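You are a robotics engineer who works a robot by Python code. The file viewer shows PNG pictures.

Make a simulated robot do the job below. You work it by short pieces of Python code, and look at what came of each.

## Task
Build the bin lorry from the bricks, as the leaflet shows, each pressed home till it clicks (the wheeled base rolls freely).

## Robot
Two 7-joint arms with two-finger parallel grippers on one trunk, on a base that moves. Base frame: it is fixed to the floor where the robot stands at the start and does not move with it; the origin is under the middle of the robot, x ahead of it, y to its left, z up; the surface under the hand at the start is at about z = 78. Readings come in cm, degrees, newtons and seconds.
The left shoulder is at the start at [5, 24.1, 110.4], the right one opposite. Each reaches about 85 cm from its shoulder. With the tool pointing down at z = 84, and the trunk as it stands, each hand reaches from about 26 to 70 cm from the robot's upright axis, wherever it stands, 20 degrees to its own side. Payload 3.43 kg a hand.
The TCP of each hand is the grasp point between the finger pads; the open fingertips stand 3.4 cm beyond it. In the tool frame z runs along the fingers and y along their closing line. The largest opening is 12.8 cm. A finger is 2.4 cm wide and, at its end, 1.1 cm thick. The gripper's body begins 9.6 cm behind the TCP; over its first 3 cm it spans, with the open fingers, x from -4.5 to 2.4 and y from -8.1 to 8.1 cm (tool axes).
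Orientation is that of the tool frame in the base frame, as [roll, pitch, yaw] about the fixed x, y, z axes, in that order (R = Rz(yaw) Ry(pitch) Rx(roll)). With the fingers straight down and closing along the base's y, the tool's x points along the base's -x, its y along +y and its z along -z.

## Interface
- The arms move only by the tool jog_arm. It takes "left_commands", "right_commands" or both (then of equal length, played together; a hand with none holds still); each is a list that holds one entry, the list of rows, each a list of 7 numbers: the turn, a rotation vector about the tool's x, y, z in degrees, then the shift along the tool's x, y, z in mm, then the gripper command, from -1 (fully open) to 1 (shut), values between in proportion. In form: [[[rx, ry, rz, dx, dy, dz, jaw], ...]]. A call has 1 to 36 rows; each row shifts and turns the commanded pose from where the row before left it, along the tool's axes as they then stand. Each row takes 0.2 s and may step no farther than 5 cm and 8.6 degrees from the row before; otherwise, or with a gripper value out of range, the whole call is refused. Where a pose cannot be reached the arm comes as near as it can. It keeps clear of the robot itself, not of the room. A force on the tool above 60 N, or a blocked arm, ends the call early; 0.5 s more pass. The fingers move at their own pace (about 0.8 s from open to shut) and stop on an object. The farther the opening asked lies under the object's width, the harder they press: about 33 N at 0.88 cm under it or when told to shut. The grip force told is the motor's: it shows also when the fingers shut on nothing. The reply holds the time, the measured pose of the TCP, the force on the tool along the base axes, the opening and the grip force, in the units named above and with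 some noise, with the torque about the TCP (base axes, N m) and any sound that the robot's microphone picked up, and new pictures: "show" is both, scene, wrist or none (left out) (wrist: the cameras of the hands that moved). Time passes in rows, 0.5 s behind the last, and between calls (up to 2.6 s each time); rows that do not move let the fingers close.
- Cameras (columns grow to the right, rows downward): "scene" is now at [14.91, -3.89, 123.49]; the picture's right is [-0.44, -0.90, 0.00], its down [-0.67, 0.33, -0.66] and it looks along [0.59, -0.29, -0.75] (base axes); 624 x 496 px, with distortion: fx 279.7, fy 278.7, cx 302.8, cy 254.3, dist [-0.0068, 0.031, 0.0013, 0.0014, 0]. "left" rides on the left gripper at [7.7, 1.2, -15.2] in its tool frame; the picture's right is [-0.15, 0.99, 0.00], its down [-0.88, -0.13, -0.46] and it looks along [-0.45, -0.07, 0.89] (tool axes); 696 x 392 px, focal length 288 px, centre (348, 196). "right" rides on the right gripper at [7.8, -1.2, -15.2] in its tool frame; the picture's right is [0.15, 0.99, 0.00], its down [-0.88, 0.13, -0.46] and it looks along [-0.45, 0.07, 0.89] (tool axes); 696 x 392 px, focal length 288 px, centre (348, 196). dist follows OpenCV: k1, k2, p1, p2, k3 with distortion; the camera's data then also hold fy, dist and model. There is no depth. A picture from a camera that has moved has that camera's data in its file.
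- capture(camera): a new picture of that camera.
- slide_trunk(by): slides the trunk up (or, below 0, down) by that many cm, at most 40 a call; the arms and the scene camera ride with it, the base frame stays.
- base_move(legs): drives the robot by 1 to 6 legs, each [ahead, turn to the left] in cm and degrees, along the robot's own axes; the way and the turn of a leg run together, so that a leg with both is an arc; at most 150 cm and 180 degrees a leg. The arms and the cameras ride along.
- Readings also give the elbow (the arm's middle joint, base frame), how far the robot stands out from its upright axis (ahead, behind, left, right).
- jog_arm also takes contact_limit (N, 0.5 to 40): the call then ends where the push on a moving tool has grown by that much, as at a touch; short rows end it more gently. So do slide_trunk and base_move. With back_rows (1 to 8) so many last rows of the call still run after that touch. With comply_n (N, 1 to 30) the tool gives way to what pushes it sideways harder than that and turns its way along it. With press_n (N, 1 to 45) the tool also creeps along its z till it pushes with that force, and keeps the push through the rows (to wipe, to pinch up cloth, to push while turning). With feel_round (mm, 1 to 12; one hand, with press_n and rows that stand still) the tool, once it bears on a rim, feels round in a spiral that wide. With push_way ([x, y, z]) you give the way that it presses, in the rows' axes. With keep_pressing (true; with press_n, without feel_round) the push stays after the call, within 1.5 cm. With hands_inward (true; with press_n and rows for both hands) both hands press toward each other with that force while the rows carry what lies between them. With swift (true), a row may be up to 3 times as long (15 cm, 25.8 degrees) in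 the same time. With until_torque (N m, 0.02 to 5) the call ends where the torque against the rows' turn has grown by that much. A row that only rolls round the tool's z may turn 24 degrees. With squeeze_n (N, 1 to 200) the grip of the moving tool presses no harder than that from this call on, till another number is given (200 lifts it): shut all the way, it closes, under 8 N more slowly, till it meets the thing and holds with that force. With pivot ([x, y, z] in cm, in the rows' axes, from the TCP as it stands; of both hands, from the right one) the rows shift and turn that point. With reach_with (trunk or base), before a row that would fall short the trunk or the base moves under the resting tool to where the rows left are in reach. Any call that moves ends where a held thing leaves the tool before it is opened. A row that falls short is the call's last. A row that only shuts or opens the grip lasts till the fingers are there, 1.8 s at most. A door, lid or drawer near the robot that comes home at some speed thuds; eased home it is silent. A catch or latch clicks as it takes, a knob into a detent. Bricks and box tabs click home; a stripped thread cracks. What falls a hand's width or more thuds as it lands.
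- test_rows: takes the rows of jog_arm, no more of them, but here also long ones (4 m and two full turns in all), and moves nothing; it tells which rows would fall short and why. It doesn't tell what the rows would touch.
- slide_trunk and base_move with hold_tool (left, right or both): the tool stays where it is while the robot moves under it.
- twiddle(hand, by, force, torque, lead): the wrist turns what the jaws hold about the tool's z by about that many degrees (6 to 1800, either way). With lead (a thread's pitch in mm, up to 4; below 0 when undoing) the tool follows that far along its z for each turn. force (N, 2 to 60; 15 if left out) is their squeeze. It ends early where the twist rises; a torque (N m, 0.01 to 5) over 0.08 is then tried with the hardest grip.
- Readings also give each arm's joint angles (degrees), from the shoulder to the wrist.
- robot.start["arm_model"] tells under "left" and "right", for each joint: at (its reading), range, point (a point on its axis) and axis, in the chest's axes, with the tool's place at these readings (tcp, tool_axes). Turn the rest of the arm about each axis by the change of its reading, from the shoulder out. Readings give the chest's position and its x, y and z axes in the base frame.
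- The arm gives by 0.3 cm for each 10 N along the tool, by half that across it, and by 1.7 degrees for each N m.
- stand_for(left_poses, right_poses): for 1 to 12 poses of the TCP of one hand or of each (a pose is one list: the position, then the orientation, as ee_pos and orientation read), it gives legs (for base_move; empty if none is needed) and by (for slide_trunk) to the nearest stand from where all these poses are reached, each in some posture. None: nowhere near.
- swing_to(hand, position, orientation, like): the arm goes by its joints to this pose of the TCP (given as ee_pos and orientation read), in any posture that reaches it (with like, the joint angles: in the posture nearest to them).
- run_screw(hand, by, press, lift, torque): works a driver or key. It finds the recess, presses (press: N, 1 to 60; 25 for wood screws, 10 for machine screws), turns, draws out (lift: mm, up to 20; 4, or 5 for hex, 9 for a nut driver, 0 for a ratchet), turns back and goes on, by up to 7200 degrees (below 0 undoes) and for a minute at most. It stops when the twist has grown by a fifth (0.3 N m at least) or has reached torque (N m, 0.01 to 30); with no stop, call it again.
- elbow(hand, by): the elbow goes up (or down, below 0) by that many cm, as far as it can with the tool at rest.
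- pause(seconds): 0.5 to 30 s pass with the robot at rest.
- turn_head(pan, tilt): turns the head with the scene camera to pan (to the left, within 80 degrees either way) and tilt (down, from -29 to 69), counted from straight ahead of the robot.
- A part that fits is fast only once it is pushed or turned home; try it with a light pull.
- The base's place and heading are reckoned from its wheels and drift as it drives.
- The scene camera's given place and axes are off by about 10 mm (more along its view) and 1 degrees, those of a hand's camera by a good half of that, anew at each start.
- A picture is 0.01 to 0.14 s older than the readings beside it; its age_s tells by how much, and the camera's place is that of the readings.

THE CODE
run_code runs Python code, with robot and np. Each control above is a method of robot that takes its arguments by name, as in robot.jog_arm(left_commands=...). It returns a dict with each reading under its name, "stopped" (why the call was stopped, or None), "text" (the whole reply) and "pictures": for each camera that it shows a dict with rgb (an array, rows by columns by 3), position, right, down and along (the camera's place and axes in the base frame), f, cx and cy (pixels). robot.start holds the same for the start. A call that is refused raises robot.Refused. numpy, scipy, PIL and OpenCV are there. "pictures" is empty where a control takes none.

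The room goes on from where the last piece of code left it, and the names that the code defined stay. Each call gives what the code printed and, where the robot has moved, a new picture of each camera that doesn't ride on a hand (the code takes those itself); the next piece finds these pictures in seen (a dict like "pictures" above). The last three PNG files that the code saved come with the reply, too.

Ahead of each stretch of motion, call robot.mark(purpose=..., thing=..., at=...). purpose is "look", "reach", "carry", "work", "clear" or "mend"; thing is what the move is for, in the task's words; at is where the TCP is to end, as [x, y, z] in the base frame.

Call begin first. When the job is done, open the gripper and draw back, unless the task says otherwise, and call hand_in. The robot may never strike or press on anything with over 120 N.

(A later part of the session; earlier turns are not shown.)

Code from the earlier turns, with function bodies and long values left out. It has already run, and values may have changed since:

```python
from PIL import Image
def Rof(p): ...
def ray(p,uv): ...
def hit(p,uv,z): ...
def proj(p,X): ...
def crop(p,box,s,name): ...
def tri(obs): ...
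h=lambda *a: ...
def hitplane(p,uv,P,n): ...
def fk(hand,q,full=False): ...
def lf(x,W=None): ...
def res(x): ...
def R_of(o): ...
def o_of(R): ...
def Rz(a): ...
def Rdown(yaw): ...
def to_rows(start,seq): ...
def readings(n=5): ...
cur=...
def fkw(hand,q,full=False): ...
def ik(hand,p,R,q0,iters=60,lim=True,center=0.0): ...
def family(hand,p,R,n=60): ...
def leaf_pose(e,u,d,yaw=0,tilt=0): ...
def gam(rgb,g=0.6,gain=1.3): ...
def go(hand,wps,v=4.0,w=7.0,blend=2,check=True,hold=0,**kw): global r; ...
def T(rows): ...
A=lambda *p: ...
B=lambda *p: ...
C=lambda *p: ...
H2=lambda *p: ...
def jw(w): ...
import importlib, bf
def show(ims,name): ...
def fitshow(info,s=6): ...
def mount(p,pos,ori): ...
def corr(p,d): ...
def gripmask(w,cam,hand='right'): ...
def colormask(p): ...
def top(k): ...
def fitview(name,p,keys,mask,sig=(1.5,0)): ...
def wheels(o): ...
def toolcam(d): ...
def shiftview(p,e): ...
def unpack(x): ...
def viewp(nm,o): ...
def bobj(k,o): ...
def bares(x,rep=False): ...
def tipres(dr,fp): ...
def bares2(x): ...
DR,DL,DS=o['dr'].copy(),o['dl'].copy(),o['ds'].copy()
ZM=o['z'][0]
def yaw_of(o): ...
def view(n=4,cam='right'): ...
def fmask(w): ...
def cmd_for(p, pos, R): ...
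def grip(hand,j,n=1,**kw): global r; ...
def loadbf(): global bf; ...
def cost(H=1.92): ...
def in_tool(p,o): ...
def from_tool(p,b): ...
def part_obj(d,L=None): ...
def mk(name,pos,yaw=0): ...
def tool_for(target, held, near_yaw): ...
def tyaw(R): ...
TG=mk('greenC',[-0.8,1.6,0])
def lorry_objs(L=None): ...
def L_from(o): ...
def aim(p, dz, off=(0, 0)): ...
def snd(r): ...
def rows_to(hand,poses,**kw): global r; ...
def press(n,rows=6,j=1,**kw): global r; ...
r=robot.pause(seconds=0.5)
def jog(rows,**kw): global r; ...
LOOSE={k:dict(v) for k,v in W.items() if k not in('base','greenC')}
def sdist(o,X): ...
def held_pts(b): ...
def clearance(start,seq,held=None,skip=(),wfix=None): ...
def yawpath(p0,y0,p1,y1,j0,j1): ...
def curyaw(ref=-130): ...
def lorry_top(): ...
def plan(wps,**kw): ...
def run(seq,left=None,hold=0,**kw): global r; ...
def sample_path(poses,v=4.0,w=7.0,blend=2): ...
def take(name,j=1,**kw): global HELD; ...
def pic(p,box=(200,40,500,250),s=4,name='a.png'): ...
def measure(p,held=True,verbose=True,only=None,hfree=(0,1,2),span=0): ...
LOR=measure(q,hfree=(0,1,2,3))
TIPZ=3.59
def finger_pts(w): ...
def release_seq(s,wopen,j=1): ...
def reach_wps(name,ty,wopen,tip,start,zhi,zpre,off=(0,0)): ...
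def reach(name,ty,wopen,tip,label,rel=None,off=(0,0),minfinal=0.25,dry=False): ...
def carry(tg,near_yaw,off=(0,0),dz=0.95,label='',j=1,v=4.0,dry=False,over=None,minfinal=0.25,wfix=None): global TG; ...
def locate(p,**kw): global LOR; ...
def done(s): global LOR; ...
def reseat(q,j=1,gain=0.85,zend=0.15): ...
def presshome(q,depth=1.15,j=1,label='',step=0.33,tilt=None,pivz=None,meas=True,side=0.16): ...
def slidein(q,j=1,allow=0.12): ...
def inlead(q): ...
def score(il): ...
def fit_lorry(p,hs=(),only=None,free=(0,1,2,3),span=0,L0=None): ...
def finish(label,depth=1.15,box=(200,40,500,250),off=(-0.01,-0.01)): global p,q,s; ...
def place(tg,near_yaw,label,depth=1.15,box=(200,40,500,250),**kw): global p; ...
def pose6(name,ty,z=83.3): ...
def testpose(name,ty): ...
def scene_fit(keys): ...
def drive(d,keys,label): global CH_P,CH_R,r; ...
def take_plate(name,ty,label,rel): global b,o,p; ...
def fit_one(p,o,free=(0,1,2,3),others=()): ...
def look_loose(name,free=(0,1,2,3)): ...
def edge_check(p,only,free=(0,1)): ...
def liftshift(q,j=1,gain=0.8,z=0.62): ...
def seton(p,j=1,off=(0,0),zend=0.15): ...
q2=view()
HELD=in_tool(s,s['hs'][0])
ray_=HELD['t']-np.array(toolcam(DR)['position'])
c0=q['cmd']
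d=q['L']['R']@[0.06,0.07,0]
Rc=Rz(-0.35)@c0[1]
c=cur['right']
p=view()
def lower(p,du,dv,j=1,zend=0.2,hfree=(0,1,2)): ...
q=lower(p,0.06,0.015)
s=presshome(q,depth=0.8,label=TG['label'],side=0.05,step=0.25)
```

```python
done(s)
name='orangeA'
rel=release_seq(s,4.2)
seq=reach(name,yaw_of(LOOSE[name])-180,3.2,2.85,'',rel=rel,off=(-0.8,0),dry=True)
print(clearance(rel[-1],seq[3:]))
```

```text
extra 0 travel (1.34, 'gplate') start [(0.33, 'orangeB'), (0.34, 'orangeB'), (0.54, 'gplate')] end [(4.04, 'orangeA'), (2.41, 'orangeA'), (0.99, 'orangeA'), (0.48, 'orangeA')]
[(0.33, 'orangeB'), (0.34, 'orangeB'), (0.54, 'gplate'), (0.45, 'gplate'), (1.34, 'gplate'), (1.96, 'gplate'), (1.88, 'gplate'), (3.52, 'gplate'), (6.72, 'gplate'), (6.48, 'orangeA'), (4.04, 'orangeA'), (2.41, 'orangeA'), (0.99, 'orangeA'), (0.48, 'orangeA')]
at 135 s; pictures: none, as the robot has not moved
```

```python
AWAY=np.zeros(3)
def reach_wps(name,ty,wopen,tip,start,zhi,zpre,off=(0,0)):
    o=LOOSE[name]; c=start; tp=np.r_[o['t'][:2]+(o['R']@[off[0],off[1],0])[:2],ZM+tip+TIPZ]
    z0=max(c[0][2]+1.5,zhi+TIPZ); p0=np.r_[c[0][:2],z0]+AWAY; wps=[(p0,c[1],c[2],2.5)]
    if AWAY.any(): wps.insert(0,(c[0]+[0,0,1.6]+AWAY*0.2,c[1],c[2],2.0))
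    d=np.linalg.norm(tp[:2]-p0[:2]); y0=(tyaw(c[1])+130+180)%360-180-130
    z1=max(ZM+TIPZ+zpre,min(z0,z0-0.6*(d-12))); p1=np.r_[tp[:2],z1]; n=5
    for k in range(1,n+1):
        t=k/n; q=p0*(1-t)+p1*t; q[2]=z0+(z1-z0)*np.clip((t*d-11)/max(d-11,1e-3),0,1)
        wps.append((q,Rdown(y0+(ty-y0)*t),c[2]+(jw(wopen)-c[2])*t))
    if z1>ZM+TIPZ+zpre+0.5: wps.append((np.r_[tp[:2],ZM+TIPZ+zpre],Rdown(ty),jw(wopen),3.5))
    wps.append((tp,Rdown(ty),jw(wopen),1.7))
    return wps
def reach(name,ty,wopen,tip,label,rel=None,off=(0,0),minfinal=0.25,dry=False,away=(0,0)):
    global AWAY
    AWAY=LOR['R']@[away[0],away[1],0]
    pre=rel or []; start=pre[-1] if pre else cur['right']
    for extra in (0,1,2,3,4):
        wps=reach_wps(name,ty,wopen,tip,start,lorry_top()+2.2+extra*.5,4.5+extra,off); seq=sample_path([start]+wps,4.0,7.5,1.6)
        cl=clearance(start,seq)
        trav=[c for c,s_,in zip(cl,seq) if (np.linalg.norm(s_[0][:2]-start[0][:2])>0.6+np.linalg.norm(AWAY) or s_[0][2]>lorry_top()+TIPZ+1) and np.linalg.norm(s_[0][:2]-seq[-1][0][:2])>0.4]
        if min(trav)[0]>1.2: break
    print('extra',extra,'travel',min(trav),'start',cl[:5],'end',cl[-4:])
    if dry: return pre+seq
    assert min(trav)[0]>1.2 and min(cl[-4:])[0]>minfinal and min(cl[:5])[0]>0.1
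    if pre:
        robot.mark(purpose='clear',thing=TG.get('label',TG['name']),at=seq[1][0].tolist()); run(pre+seq[:2]); seq=seq[2:]
    robot.mark(purpose='reach',thing=label,at=seq[-1][0].tolist())
    run(seq)
    return look_loose(name)
p,o,b=reach(name,yaw_of(LOOSE[name])-180,3.3,2.95,'orange brick (step 7, second)',rel=rel,off=(-0.8,0),away=(-1.5,0))
Image.fromarray(bf.overlay(p,[o],[250,70,450,240],5)).save('a.png')
```

```text
extra 0 travel (1.66, 'gplate') start [(0.33, 'orangeB'), (0.33, 'orangeB'), (1.08, 'gplate'), (1.47, 'gplate'), (1.66, 'gplate')] end [(3.91, 'orangeA'), (2.38, 'orangeA'), (1.05, 'orangeA'), (0.58, 'orangeA')]
rows 5 t 136.8 stopped None pos [72.79, -31.31, 88.68] err [-0.05 -0.04 -0.36] [ 0.3  0.  -0.2] F [-0.1, -0.2, 0.3] w 4.27 0.1 q [87.2, 35.8, -79.3, 52.0, -97.2, 95.7, 36.2] []
rows 13 t 139.8 stopped None pos [44.01, -27.62, 85.31] err [-0.15 -0.12 -0.21] [-0.1  0.2 -0.1] F [0.1, -0.1, 0.3] w 3.3 0.1 q [75.7, 75.2, -78.8, 133.7, -94.2, 90.6, 62.8] []
orangeA [ 44.895 -27.483  79.025] yaw -2.4 n 6 rms 0.09 q 0.87 in tool [ 0.814 -0.048  6.378] yaw 0.41
at 140 s; pictures: scene, a.png
```

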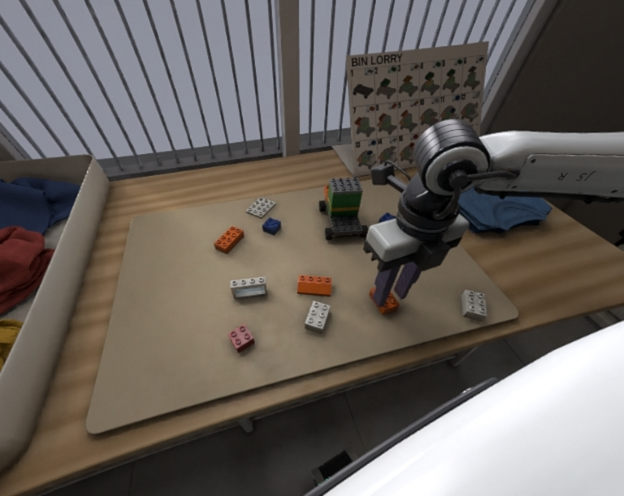

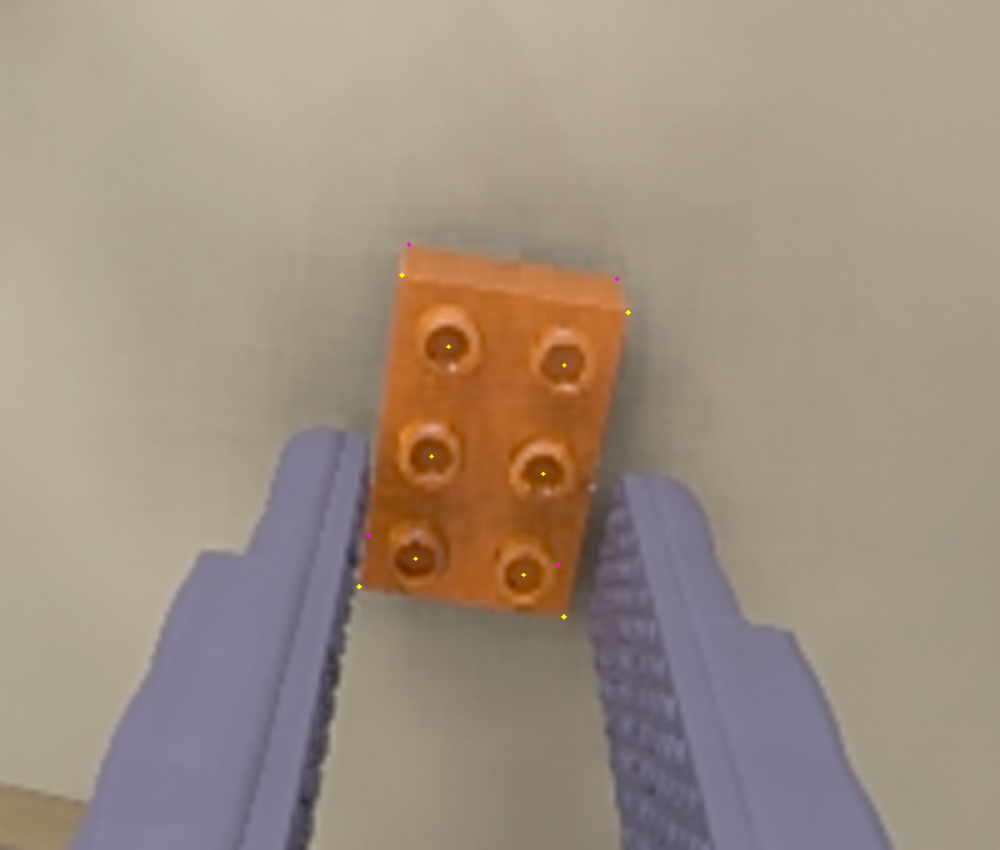

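```python
c=cur['right']; d=c[1]@[0,-0.06,0]; Rn=Rz(-0.4)@c[1]
rows_to('right',[(c[0]+d-[0,0,z],Rn,jw(2.95)) for z in(0.25,0.6,0.82,0.92)])
p,o,b=look_loose(name)
Image.fromarray(bf.overlay(p,[o],[250,70,450,240],5)).save('a.png')
```

```text
t 140.8 stopped None pos [44.26, -27.23, 84.53] [180.0, 0.2, -2.5] F [-0.7, -0.5, 2.3] M [-0.04, -0.01, 0.0] w 2.91 []
orangeA [ 44.903 -27.535  79.014] yaw -2.2 n 6 rms 0.05 q 0.88 in tool [0.765 0.087 5.485] yaw -0.36
at 141 s; pictures: scene, a.png
```

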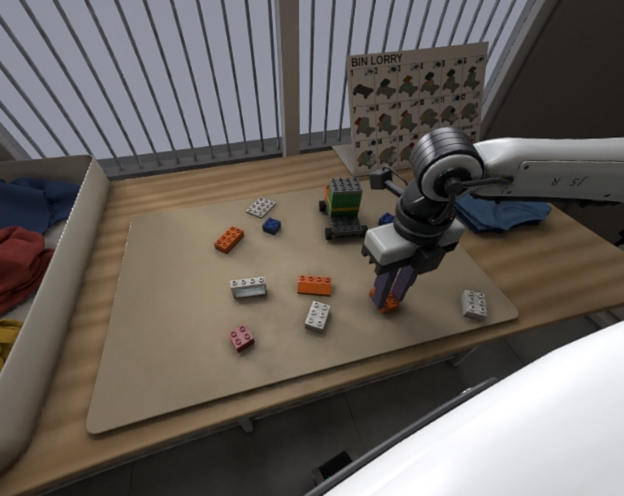

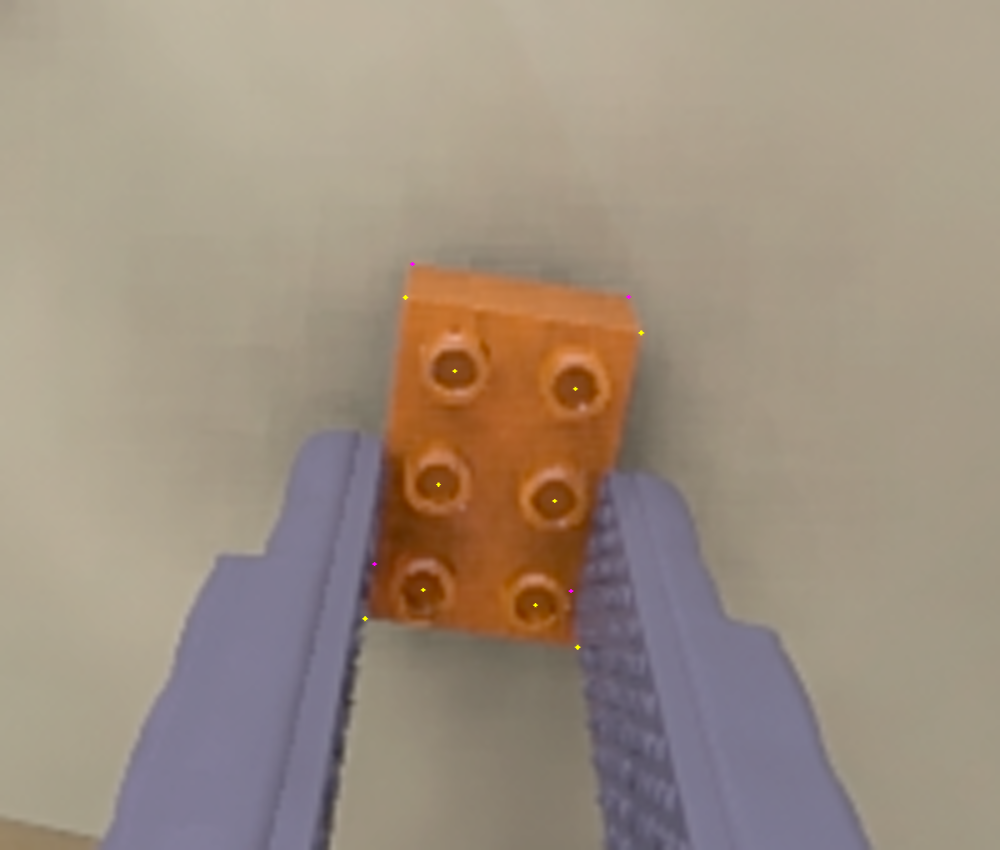

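```python
c=cur['right']; JS=jw(1.95)
rows_to('right',[(c[0]+[0,0,0.08],c[1],c[2]),(c[0]+[0,0,0.08],c[1],JS)])
print(r['right_grasp_force'])
p=view(); o0=LOOSE[name]
oo,x,info=bf.fit(p,[o0],mask=p['mask'],free=(0,1,2),sig=(1,0)); print(x,in_tool(p,oo[0])['t'],info['rms'])
o1,i_=fit_one(p,oo[0],(0,1,2)); print(in_tool(p,o1)['t'],i_['n'],i_['rms'],yaw_of(in_tool(p,o1)))
Image.fromarray(bf.overlay(p,[o1],[250,70,450,240],5)).save('a.png')
```

```text
t 141.7 stopped None pos [44.28, -27.21, 84.57] [-179.9, 0.2, -2.5] F [0.7, -0.4, 3.2] M [0.0, 0.04, 0.0] w 2.45 []
18.1
[ 0.026  0.096 -0.031  0.     0.     0.   ] [0.76  0.02  5.515] 16.31740421793023
[0.757 0.023 5.515] 6 0.1631510783039539 -0.48640320890152755
at 142 s; pictures: scene, a.png
```

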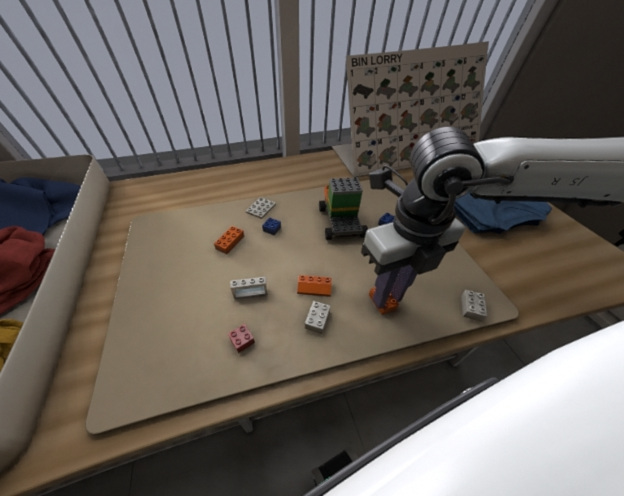

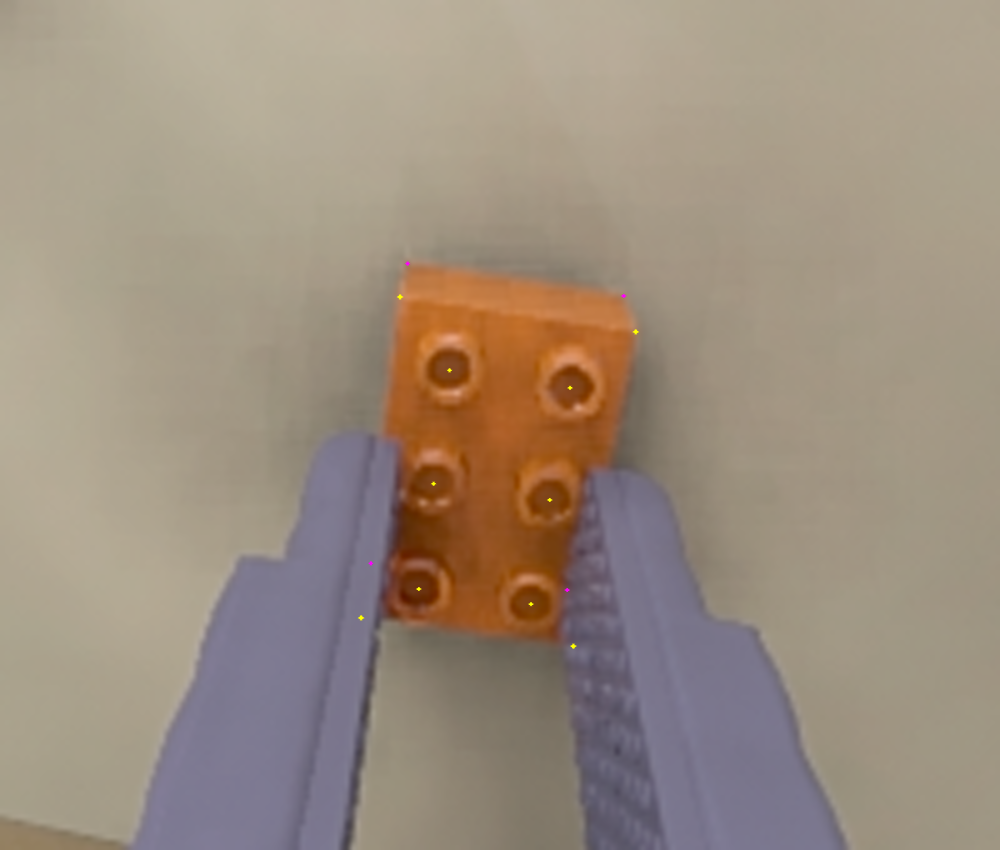

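```python
HELD=in_tool(p,o1); del LOOSE[name]
c=cur['right']; TG=mk(name,[-5.6,1.6,0])
robot.mark(purpose='carry',thing='orange brick (step 7, second)',at=tool_for(part_obj(TG),HELD,-198)[0].tolist())
rows_to('right',[(c[0]+[0,0,z],c[1],JS) for z in(0.4,1.2,2.0)]); print(r['right_grasp_force'])
p=view()
hs,x,ih=bf.stud_pose(p,[from_tool(p,HELD)],mask=p['mask'],free=(0,1,2,3)); print(x,ih['n'],ih['rms'])
oo,x,info=bf.fit(p,[from_tool(p,HELD)],mask=p['mask'],free=(0,1,2,3,4,5),sig=(0,),iters=4); print(x)
Image.fromarray(bf.overlay(p,[from_tool(p,HELD)],[250,70,450,240],5)).save('a.png')
```

```text
t 142.6 stopped None pos [44.05, -27.41, 86.48] [180.0, 0.2, -2.5] F [0.5, -0.2, -0.6] M [-0.01, 0.01, 0.01] w 2.45 []
18.7
[ 0.02   0.005 -0.182  0.055  0.     0.   ] 6 0.16130677653812775
[-0.039 -0.001 -0.262 -0.143  0.232 -0.316]
at 143 s; pictures: scene, a.png
```

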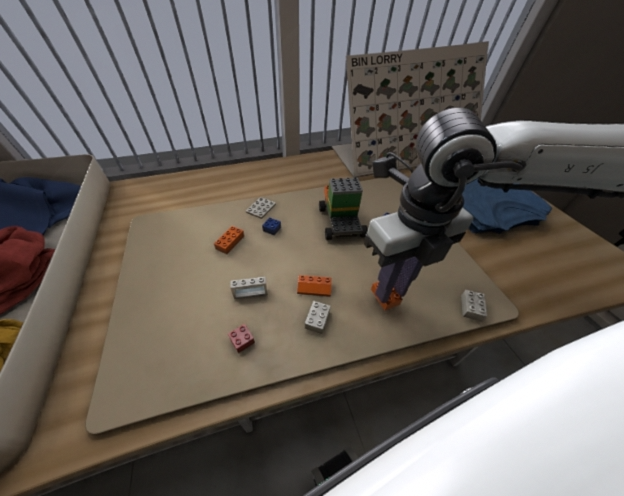

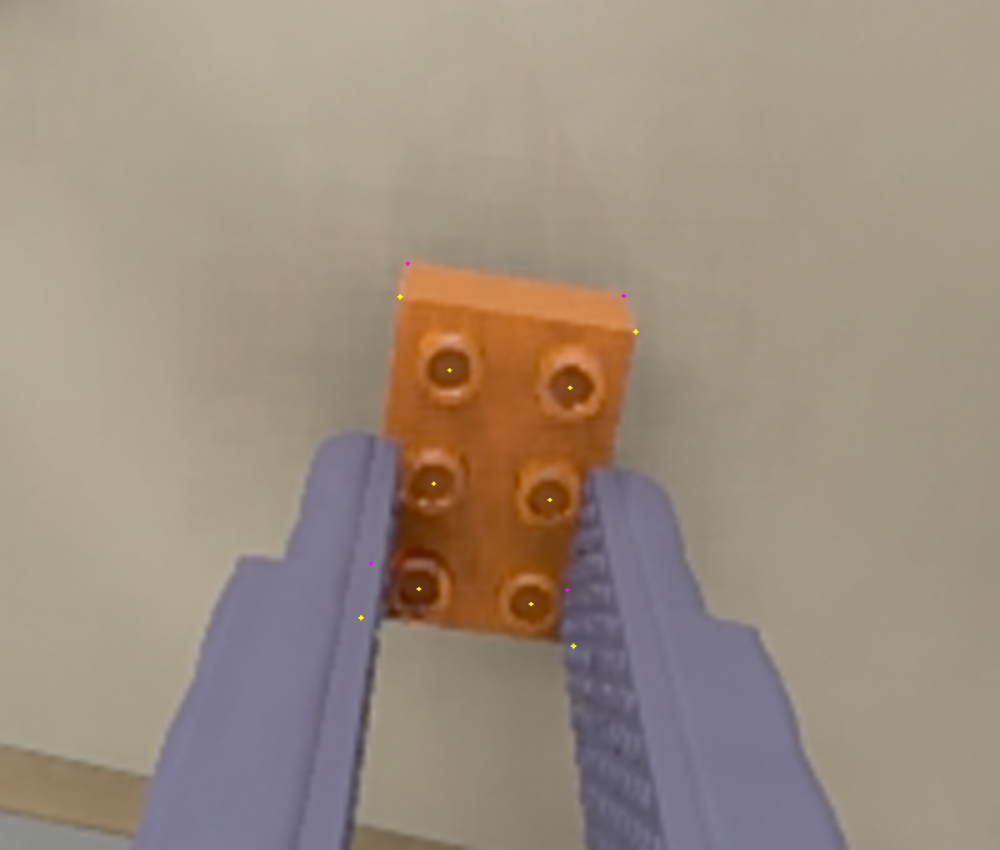

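```python
p=carry(mk(name,[-5.6,1.6,0]),-198,off=(-0.55,0.4),over=(-0.45,0.3),dz=1.2,label='orange brick (step 7, second)',j=JS,v=3.5)
print(p['il']['names']); pic(p,(200,40,480,320))
```

```text
extra 0 rows 16 travel (1.31, 'gplate') start [(7.28, 'slope'), (7.27, 'slope')] end [(0.92, 'gplate'), (0.85, 'gplate'), (1.02, 'greenD'), (0.66, 'orangeB'), (0.49, 'orangeB'), (0.44, 'orangeB')]
rows 17 t 146.3 stopped None pos [71.67, -34.92, 88.72] err [-0.08 -0.07 -0.18] [ 0.  -0.  -0.2] F [1.0, 0.1, 0.9] w 2.45 18.7 q [86.6, 40.7, -78.5, 54.8, -97.5, 96.1, 34.4] []
held n 6 rms 0.10 in tool [0.762 0.016 5.515] (was [0.757 0.023 5.515] )
starts [(0, 2.3, 0.04, 0.89)]
lorry moved [-0.213 -0.041  0.141] n 6 rms 0.04 sd [0.007 0.005 0.056 0.013] at [ 67.419 -31.368  82.323] yaw 162.04
held - seat (lorry frame) [-0.29   0.591  0.935] yaw -0.01
['gplate', 'gplate', 'orangeB', 'orangeB', 'orangeB', 'orangeB']
at 146 s; pictures: scene, a.png
```

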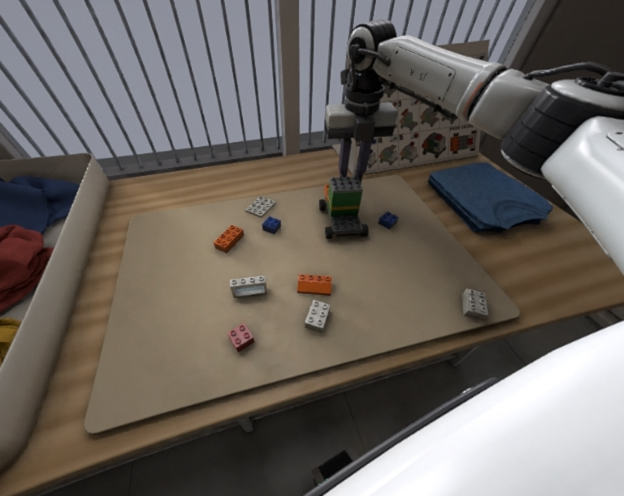

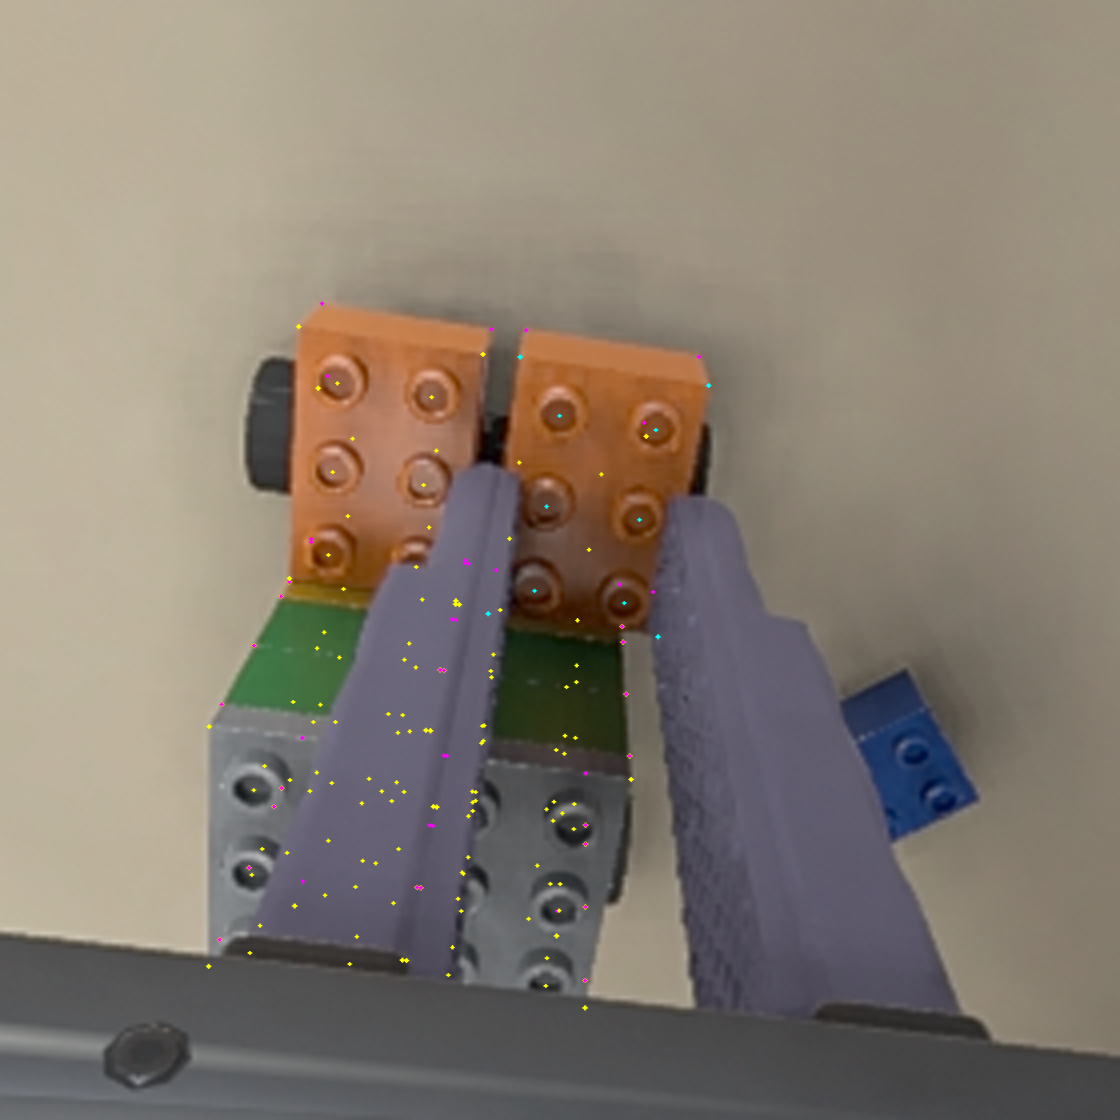

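```python
def approach(p,j,off=(0,0),z=0.62):
    e=p['e']; off=np.array(off,float)
    ps=[(*aim(p,e[2]+(z-e[2])*a,e[:2]+(off-e[:2])*b),j) for a,b in((0.5,0.45),(0.9,0.8),(1,0.95),(1,1))]
    rows_to('right',ps); s=view(); measure(s); s['z0']=z; return s
p=approach(p,JS,(0.0,-0.02)); pic(p,(200,40,480,320))
```

```text
t 147.2 stopped None pos [71.52, -34.31, 88.35] [180.0, 0.0, -18.2] F [0.4, -0.5, 0.0] M [0.02, 0.02, 0.01] w 2.45 []
held n 6 rms 0.09 in tool [0.761 0.021 5.515] (was [0.757 0.023 5.515] )
starts [(0, -0.6, 0.29, 0.73), (1, 3.2, 0.11, 0.92)]
lorry moved [ 0.106 -0.074  0.107] n 8 rms 0.11 sd [0.009 0.004 0.051 0.013] at [ 67.342 -31.265  82.288] yaw 162.04
held - seat (lorry frame) [-0.036  0.045  0.644] yaw 0.17
at 147 s; pictures: scene, a.png
```

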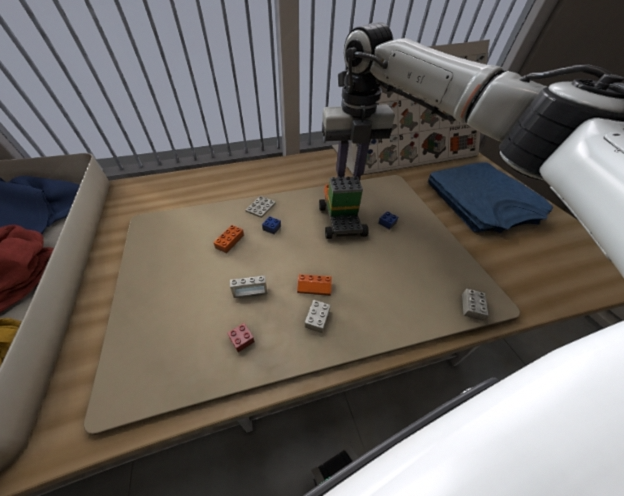

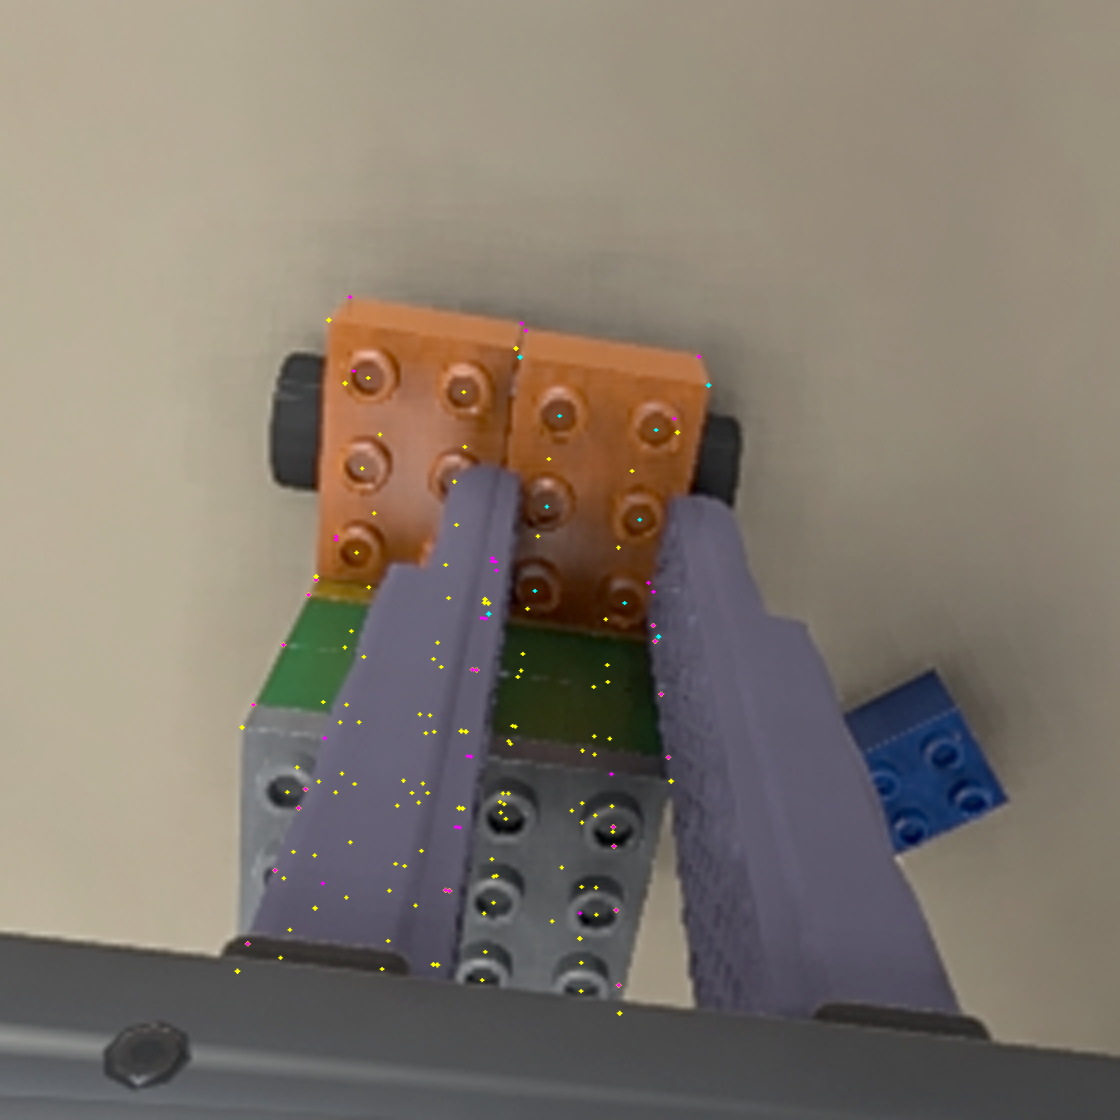

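```python
c=cur['right']; d=p['L']['R']@[0.035,-0.06,0]; z=p['e'][2]
rows_to('right',[(c[0]+d+[0,0,v-z],c[1],JS) for v in(0.58,0.46,0.36)])
q=view(); measure(q); q['z0']=0.36; pic(q,(200,40,480,320))
```

```text
t 148.1 stopped None pos [71.54, -34.11, 88.07] [-180.0, 0.0, -18.3] F [-0.8, -0.1, 0.9] M [0.03, -0.03, -0.05] w 2.45 []
held n 6 rms 0.11 in tool [0.763 0.023 5.515] (was [0.757 0.023 5.515] )
starts [(0, 2.7, 0.08, 0.89)]
lorry moved [ 0.102 -0.047  0.057] n 7 rms 0.08 sd [0.008 0.004 0.052 0.012] at [ 67.337 -31.292  82.238] yaw 162.12
held - seat (lorry frame) [-0.004 -0.026  0.363] yaw 0.07
at 148 s; pictures: scene, a.png
```

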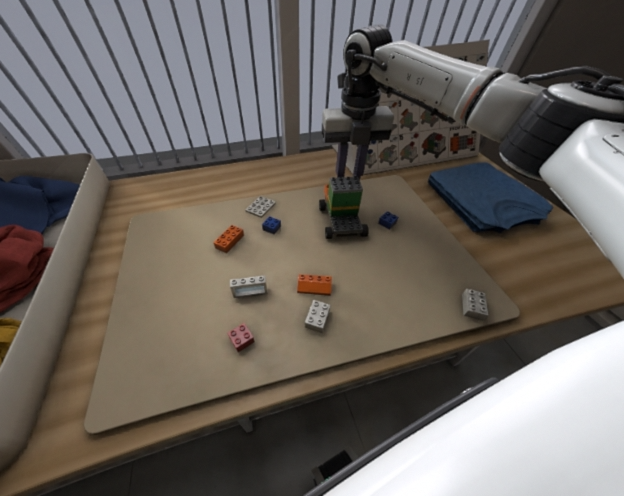

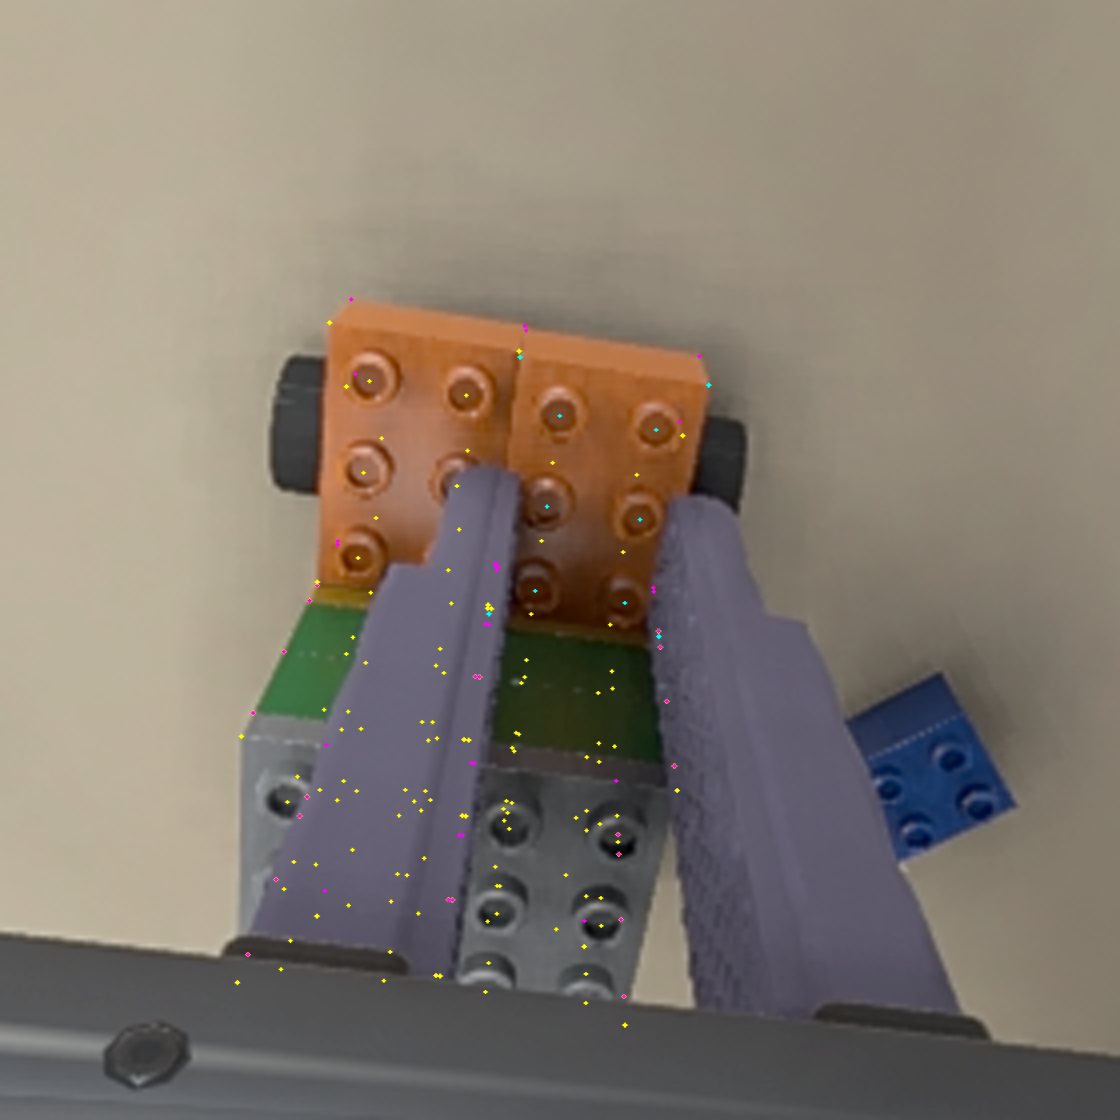

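```python
s=presshome(q,depth=0.6,j=JS,label=TG['label'],side=0.05,step=0.25,meas=False); measure(s); pic(s,(200,40,480,320)); print(s['click'],r['right_grasp_force'])
```

```text
t 149.1 stopped None pos [71.66, -34.36, 88.06] [-179.5, 0.1, -18.4] F [-1.6, -2.6, 17.3] M [0.06, 0.06, 0.02] w 2.46 []
lean [ 0.465 -0.156  0.   ]
held n 6 rms 0.18 in tool [0.768 0.016 5.515] (was [0.757 0.023 5.515] )
starts [(0, 2.8, 0.1, 0.9)]
lorry moved [-0.009 -0.127 -0.042] n 7 rms 0.10 sd [0.008 0.004 0.054 0.012] at [ 67.467 -31.25   82.139] yaw 162.07
held - seat (lorry frame) [ 0.003 -0.039  0.346] yaw -0.29
False 18.7
at 149 s; pictures: scene, a.png
```

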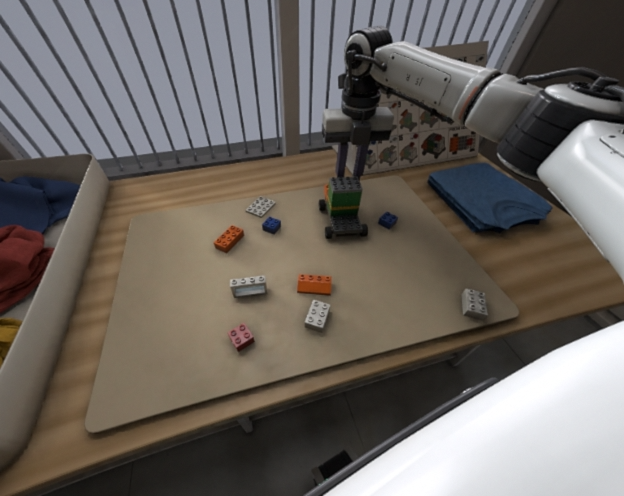

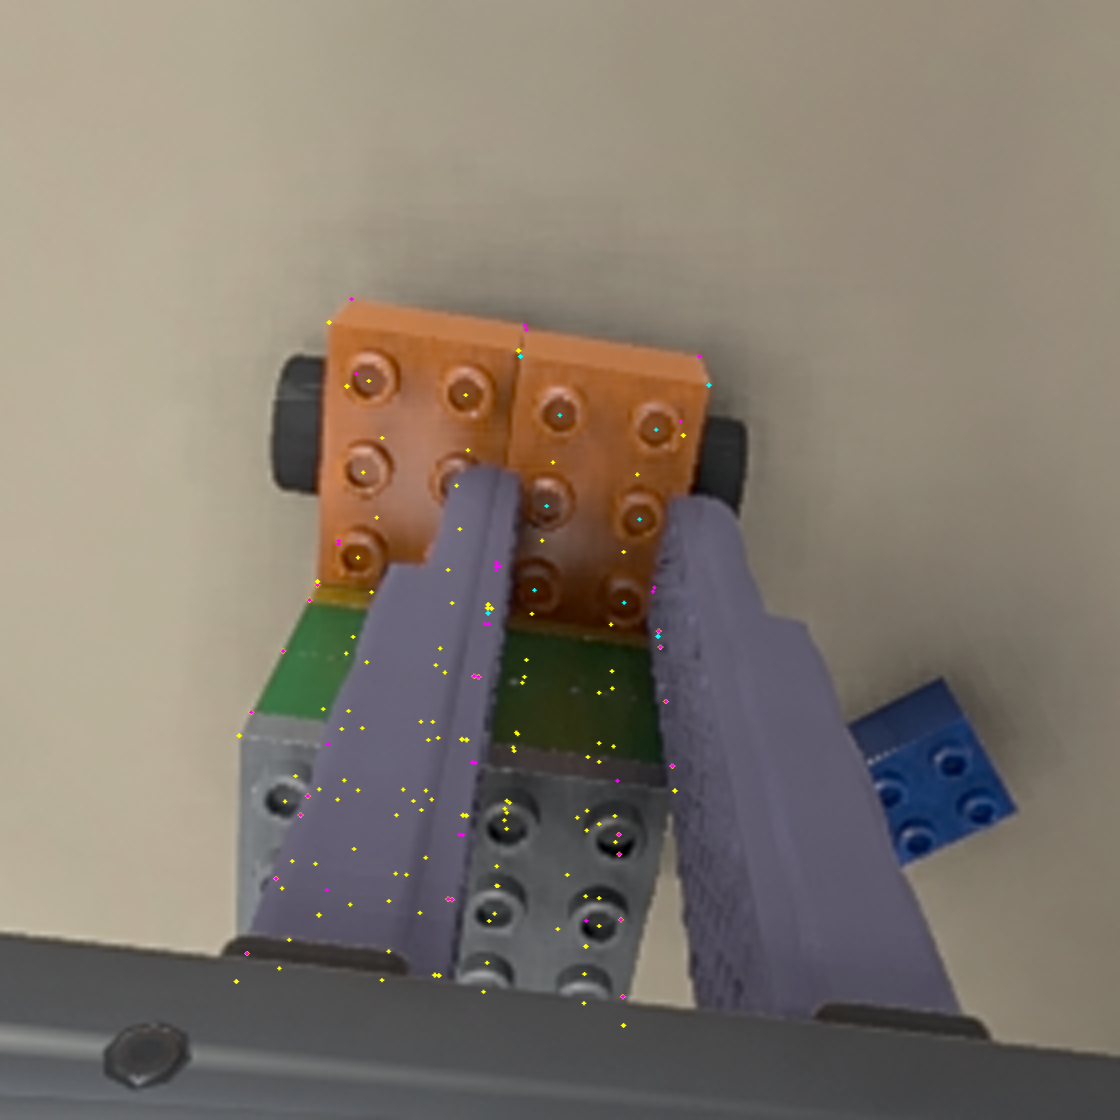

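```python
c0=q['cmd']; c=cur['right']; b0=c0[0]+[0,0,0.05]
robot.mark(purpose='work',thing=TG['label']+': press home with the fingertips',at=(q['pt']+[0,0,0.1]).tolist())
rows_to('right',[((c[0]+c0[0])/2,c0[1],JS),(b0,c0[1],JS),(b0,c0[1],jw(2.75)),(b0+[0,0,0.4],c0[1],jw(2.75)),(b0+[0,0,0.85],c0[1],jw(2.75))])
p=view(); HELD['t'][2]+=0.85
o1,i_=fit_one(p,from_tool(p,HELD),(0,1,2,3)); HELD=in_tool(p,o1); print(HELD['t'],i_['n'],i_['rms'])
measure(p); pic(p,(200,40,480,320))
hs,x,ih=bf.stud_pose(p,p['hs'],mask=p['mask'],free=(0,1,2,3,4,5)); print(x,ih['rms'],ih['sd'])
```

```text
t 151.0 stopped None pos [71.46, -34.12, 88.85] [-179.8, 0.0, -18.4] F [-0.2, -0.1, 0.5] M [0.01, -0.01, 0.0] w 2.77 []
[ 0.977 -0.003  6.068] 6 0.1505398079963263
held n 6 rms 0.17 in tool [ 0.977 -0.002  6.068] (was [ 0.977 -0.003  6.068] )
starts [(0, 4.1, 0.09, 0.92)]
lorry moved [ 0.049 -0.053  0.079] n 10 rms 0.09 sd [0.007 0.003 0.045 0.011] at [ 67.389 -31.303  82.26 ] yaw 162.30
held - seat (lorry frame) [-0.087 -0.024  0.6  ] yaw -0.15
[-0.051  0.    -0.068 -0.112 -0.634  1.763] 0.1784373537926773 [0.039 0.011 0.199 0.097 1.092 1.068]
at 151 s; pictures: scene, a.png
```

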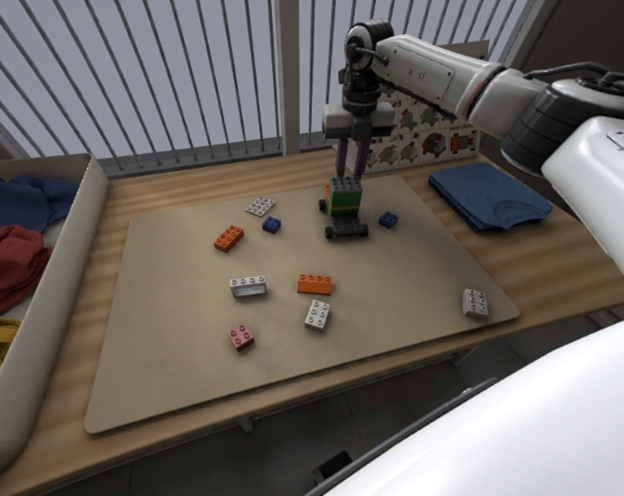

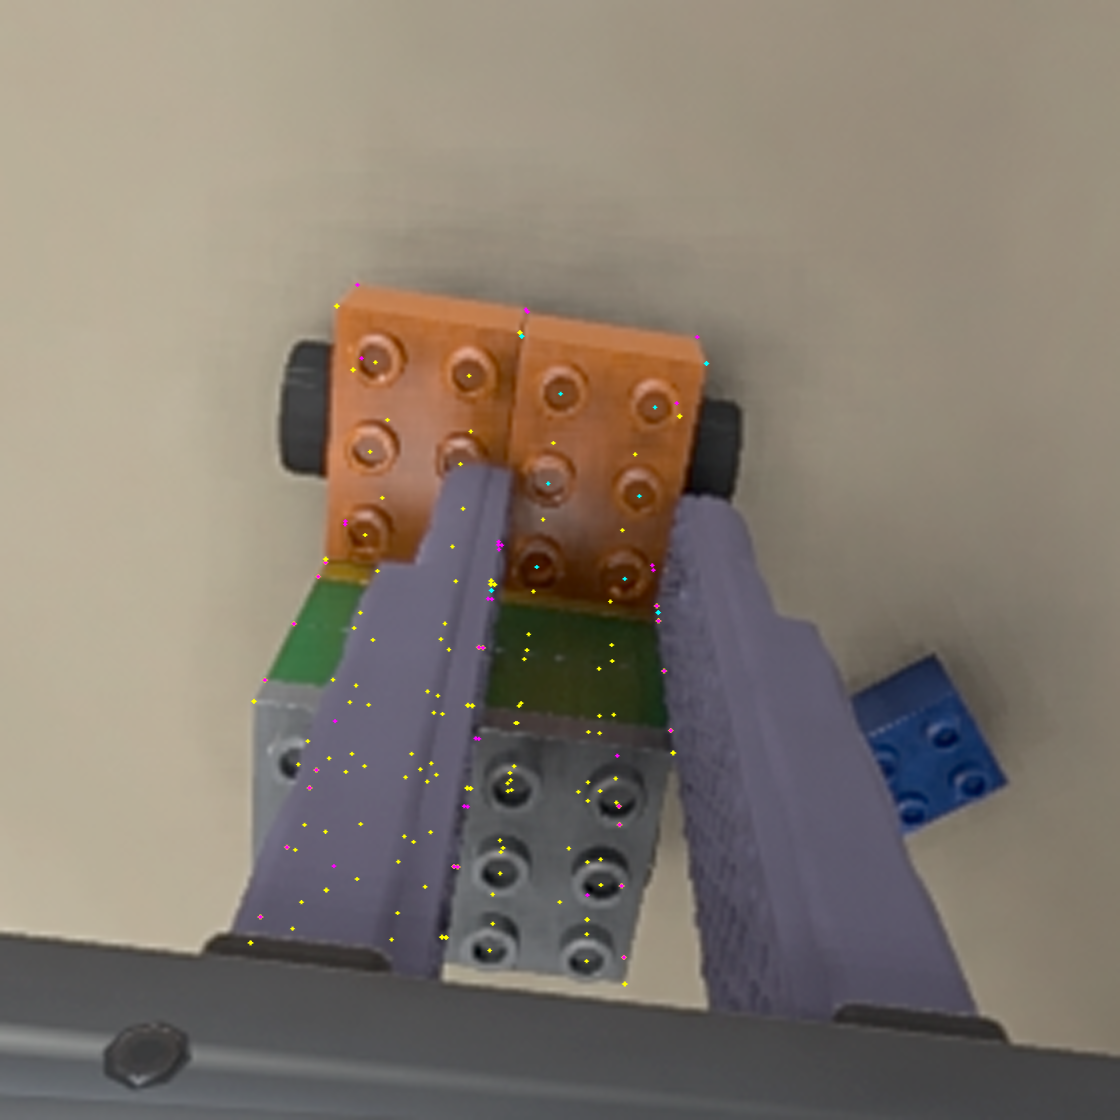

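```python
c=cur['right']; JP=jw(0.9)
rows_to('right',[(c[0],c[1],JP),(c[0]-[0,0,0.25],c[1],JP),(c[0]-[0,0,0.48],c[1],JP)])
q=view(); q['z0']=0.3
s=presshome(q,depth=0.85,j=JP,label=TG['label'],side=0.07,step=0.25,meas=False,pivz=3.6); print(s['click'])
crop(gam(s['rgb']),(200,40,480,320),4,'a.png')
```

```text
t 152.5 stopped None pos [71.48, -34.2, 88.41] [-179.9, 0.0, -18.4] F [1.2, 0.1, 1.3] M [-0.01, 0.0, -0.04] w 0.96 []
t 153.7 stopped None pos [71.57, -34.18, 88.21] [179.9, 0.0, -18.4] F [-1.1, -1.1, 14.2] M [0.07, -0.08, 0.01] w 0.96 ['heard: click']
lean [0.011 0.067 0.   ]
True
at 154 s; pictures: scene, a.png
```

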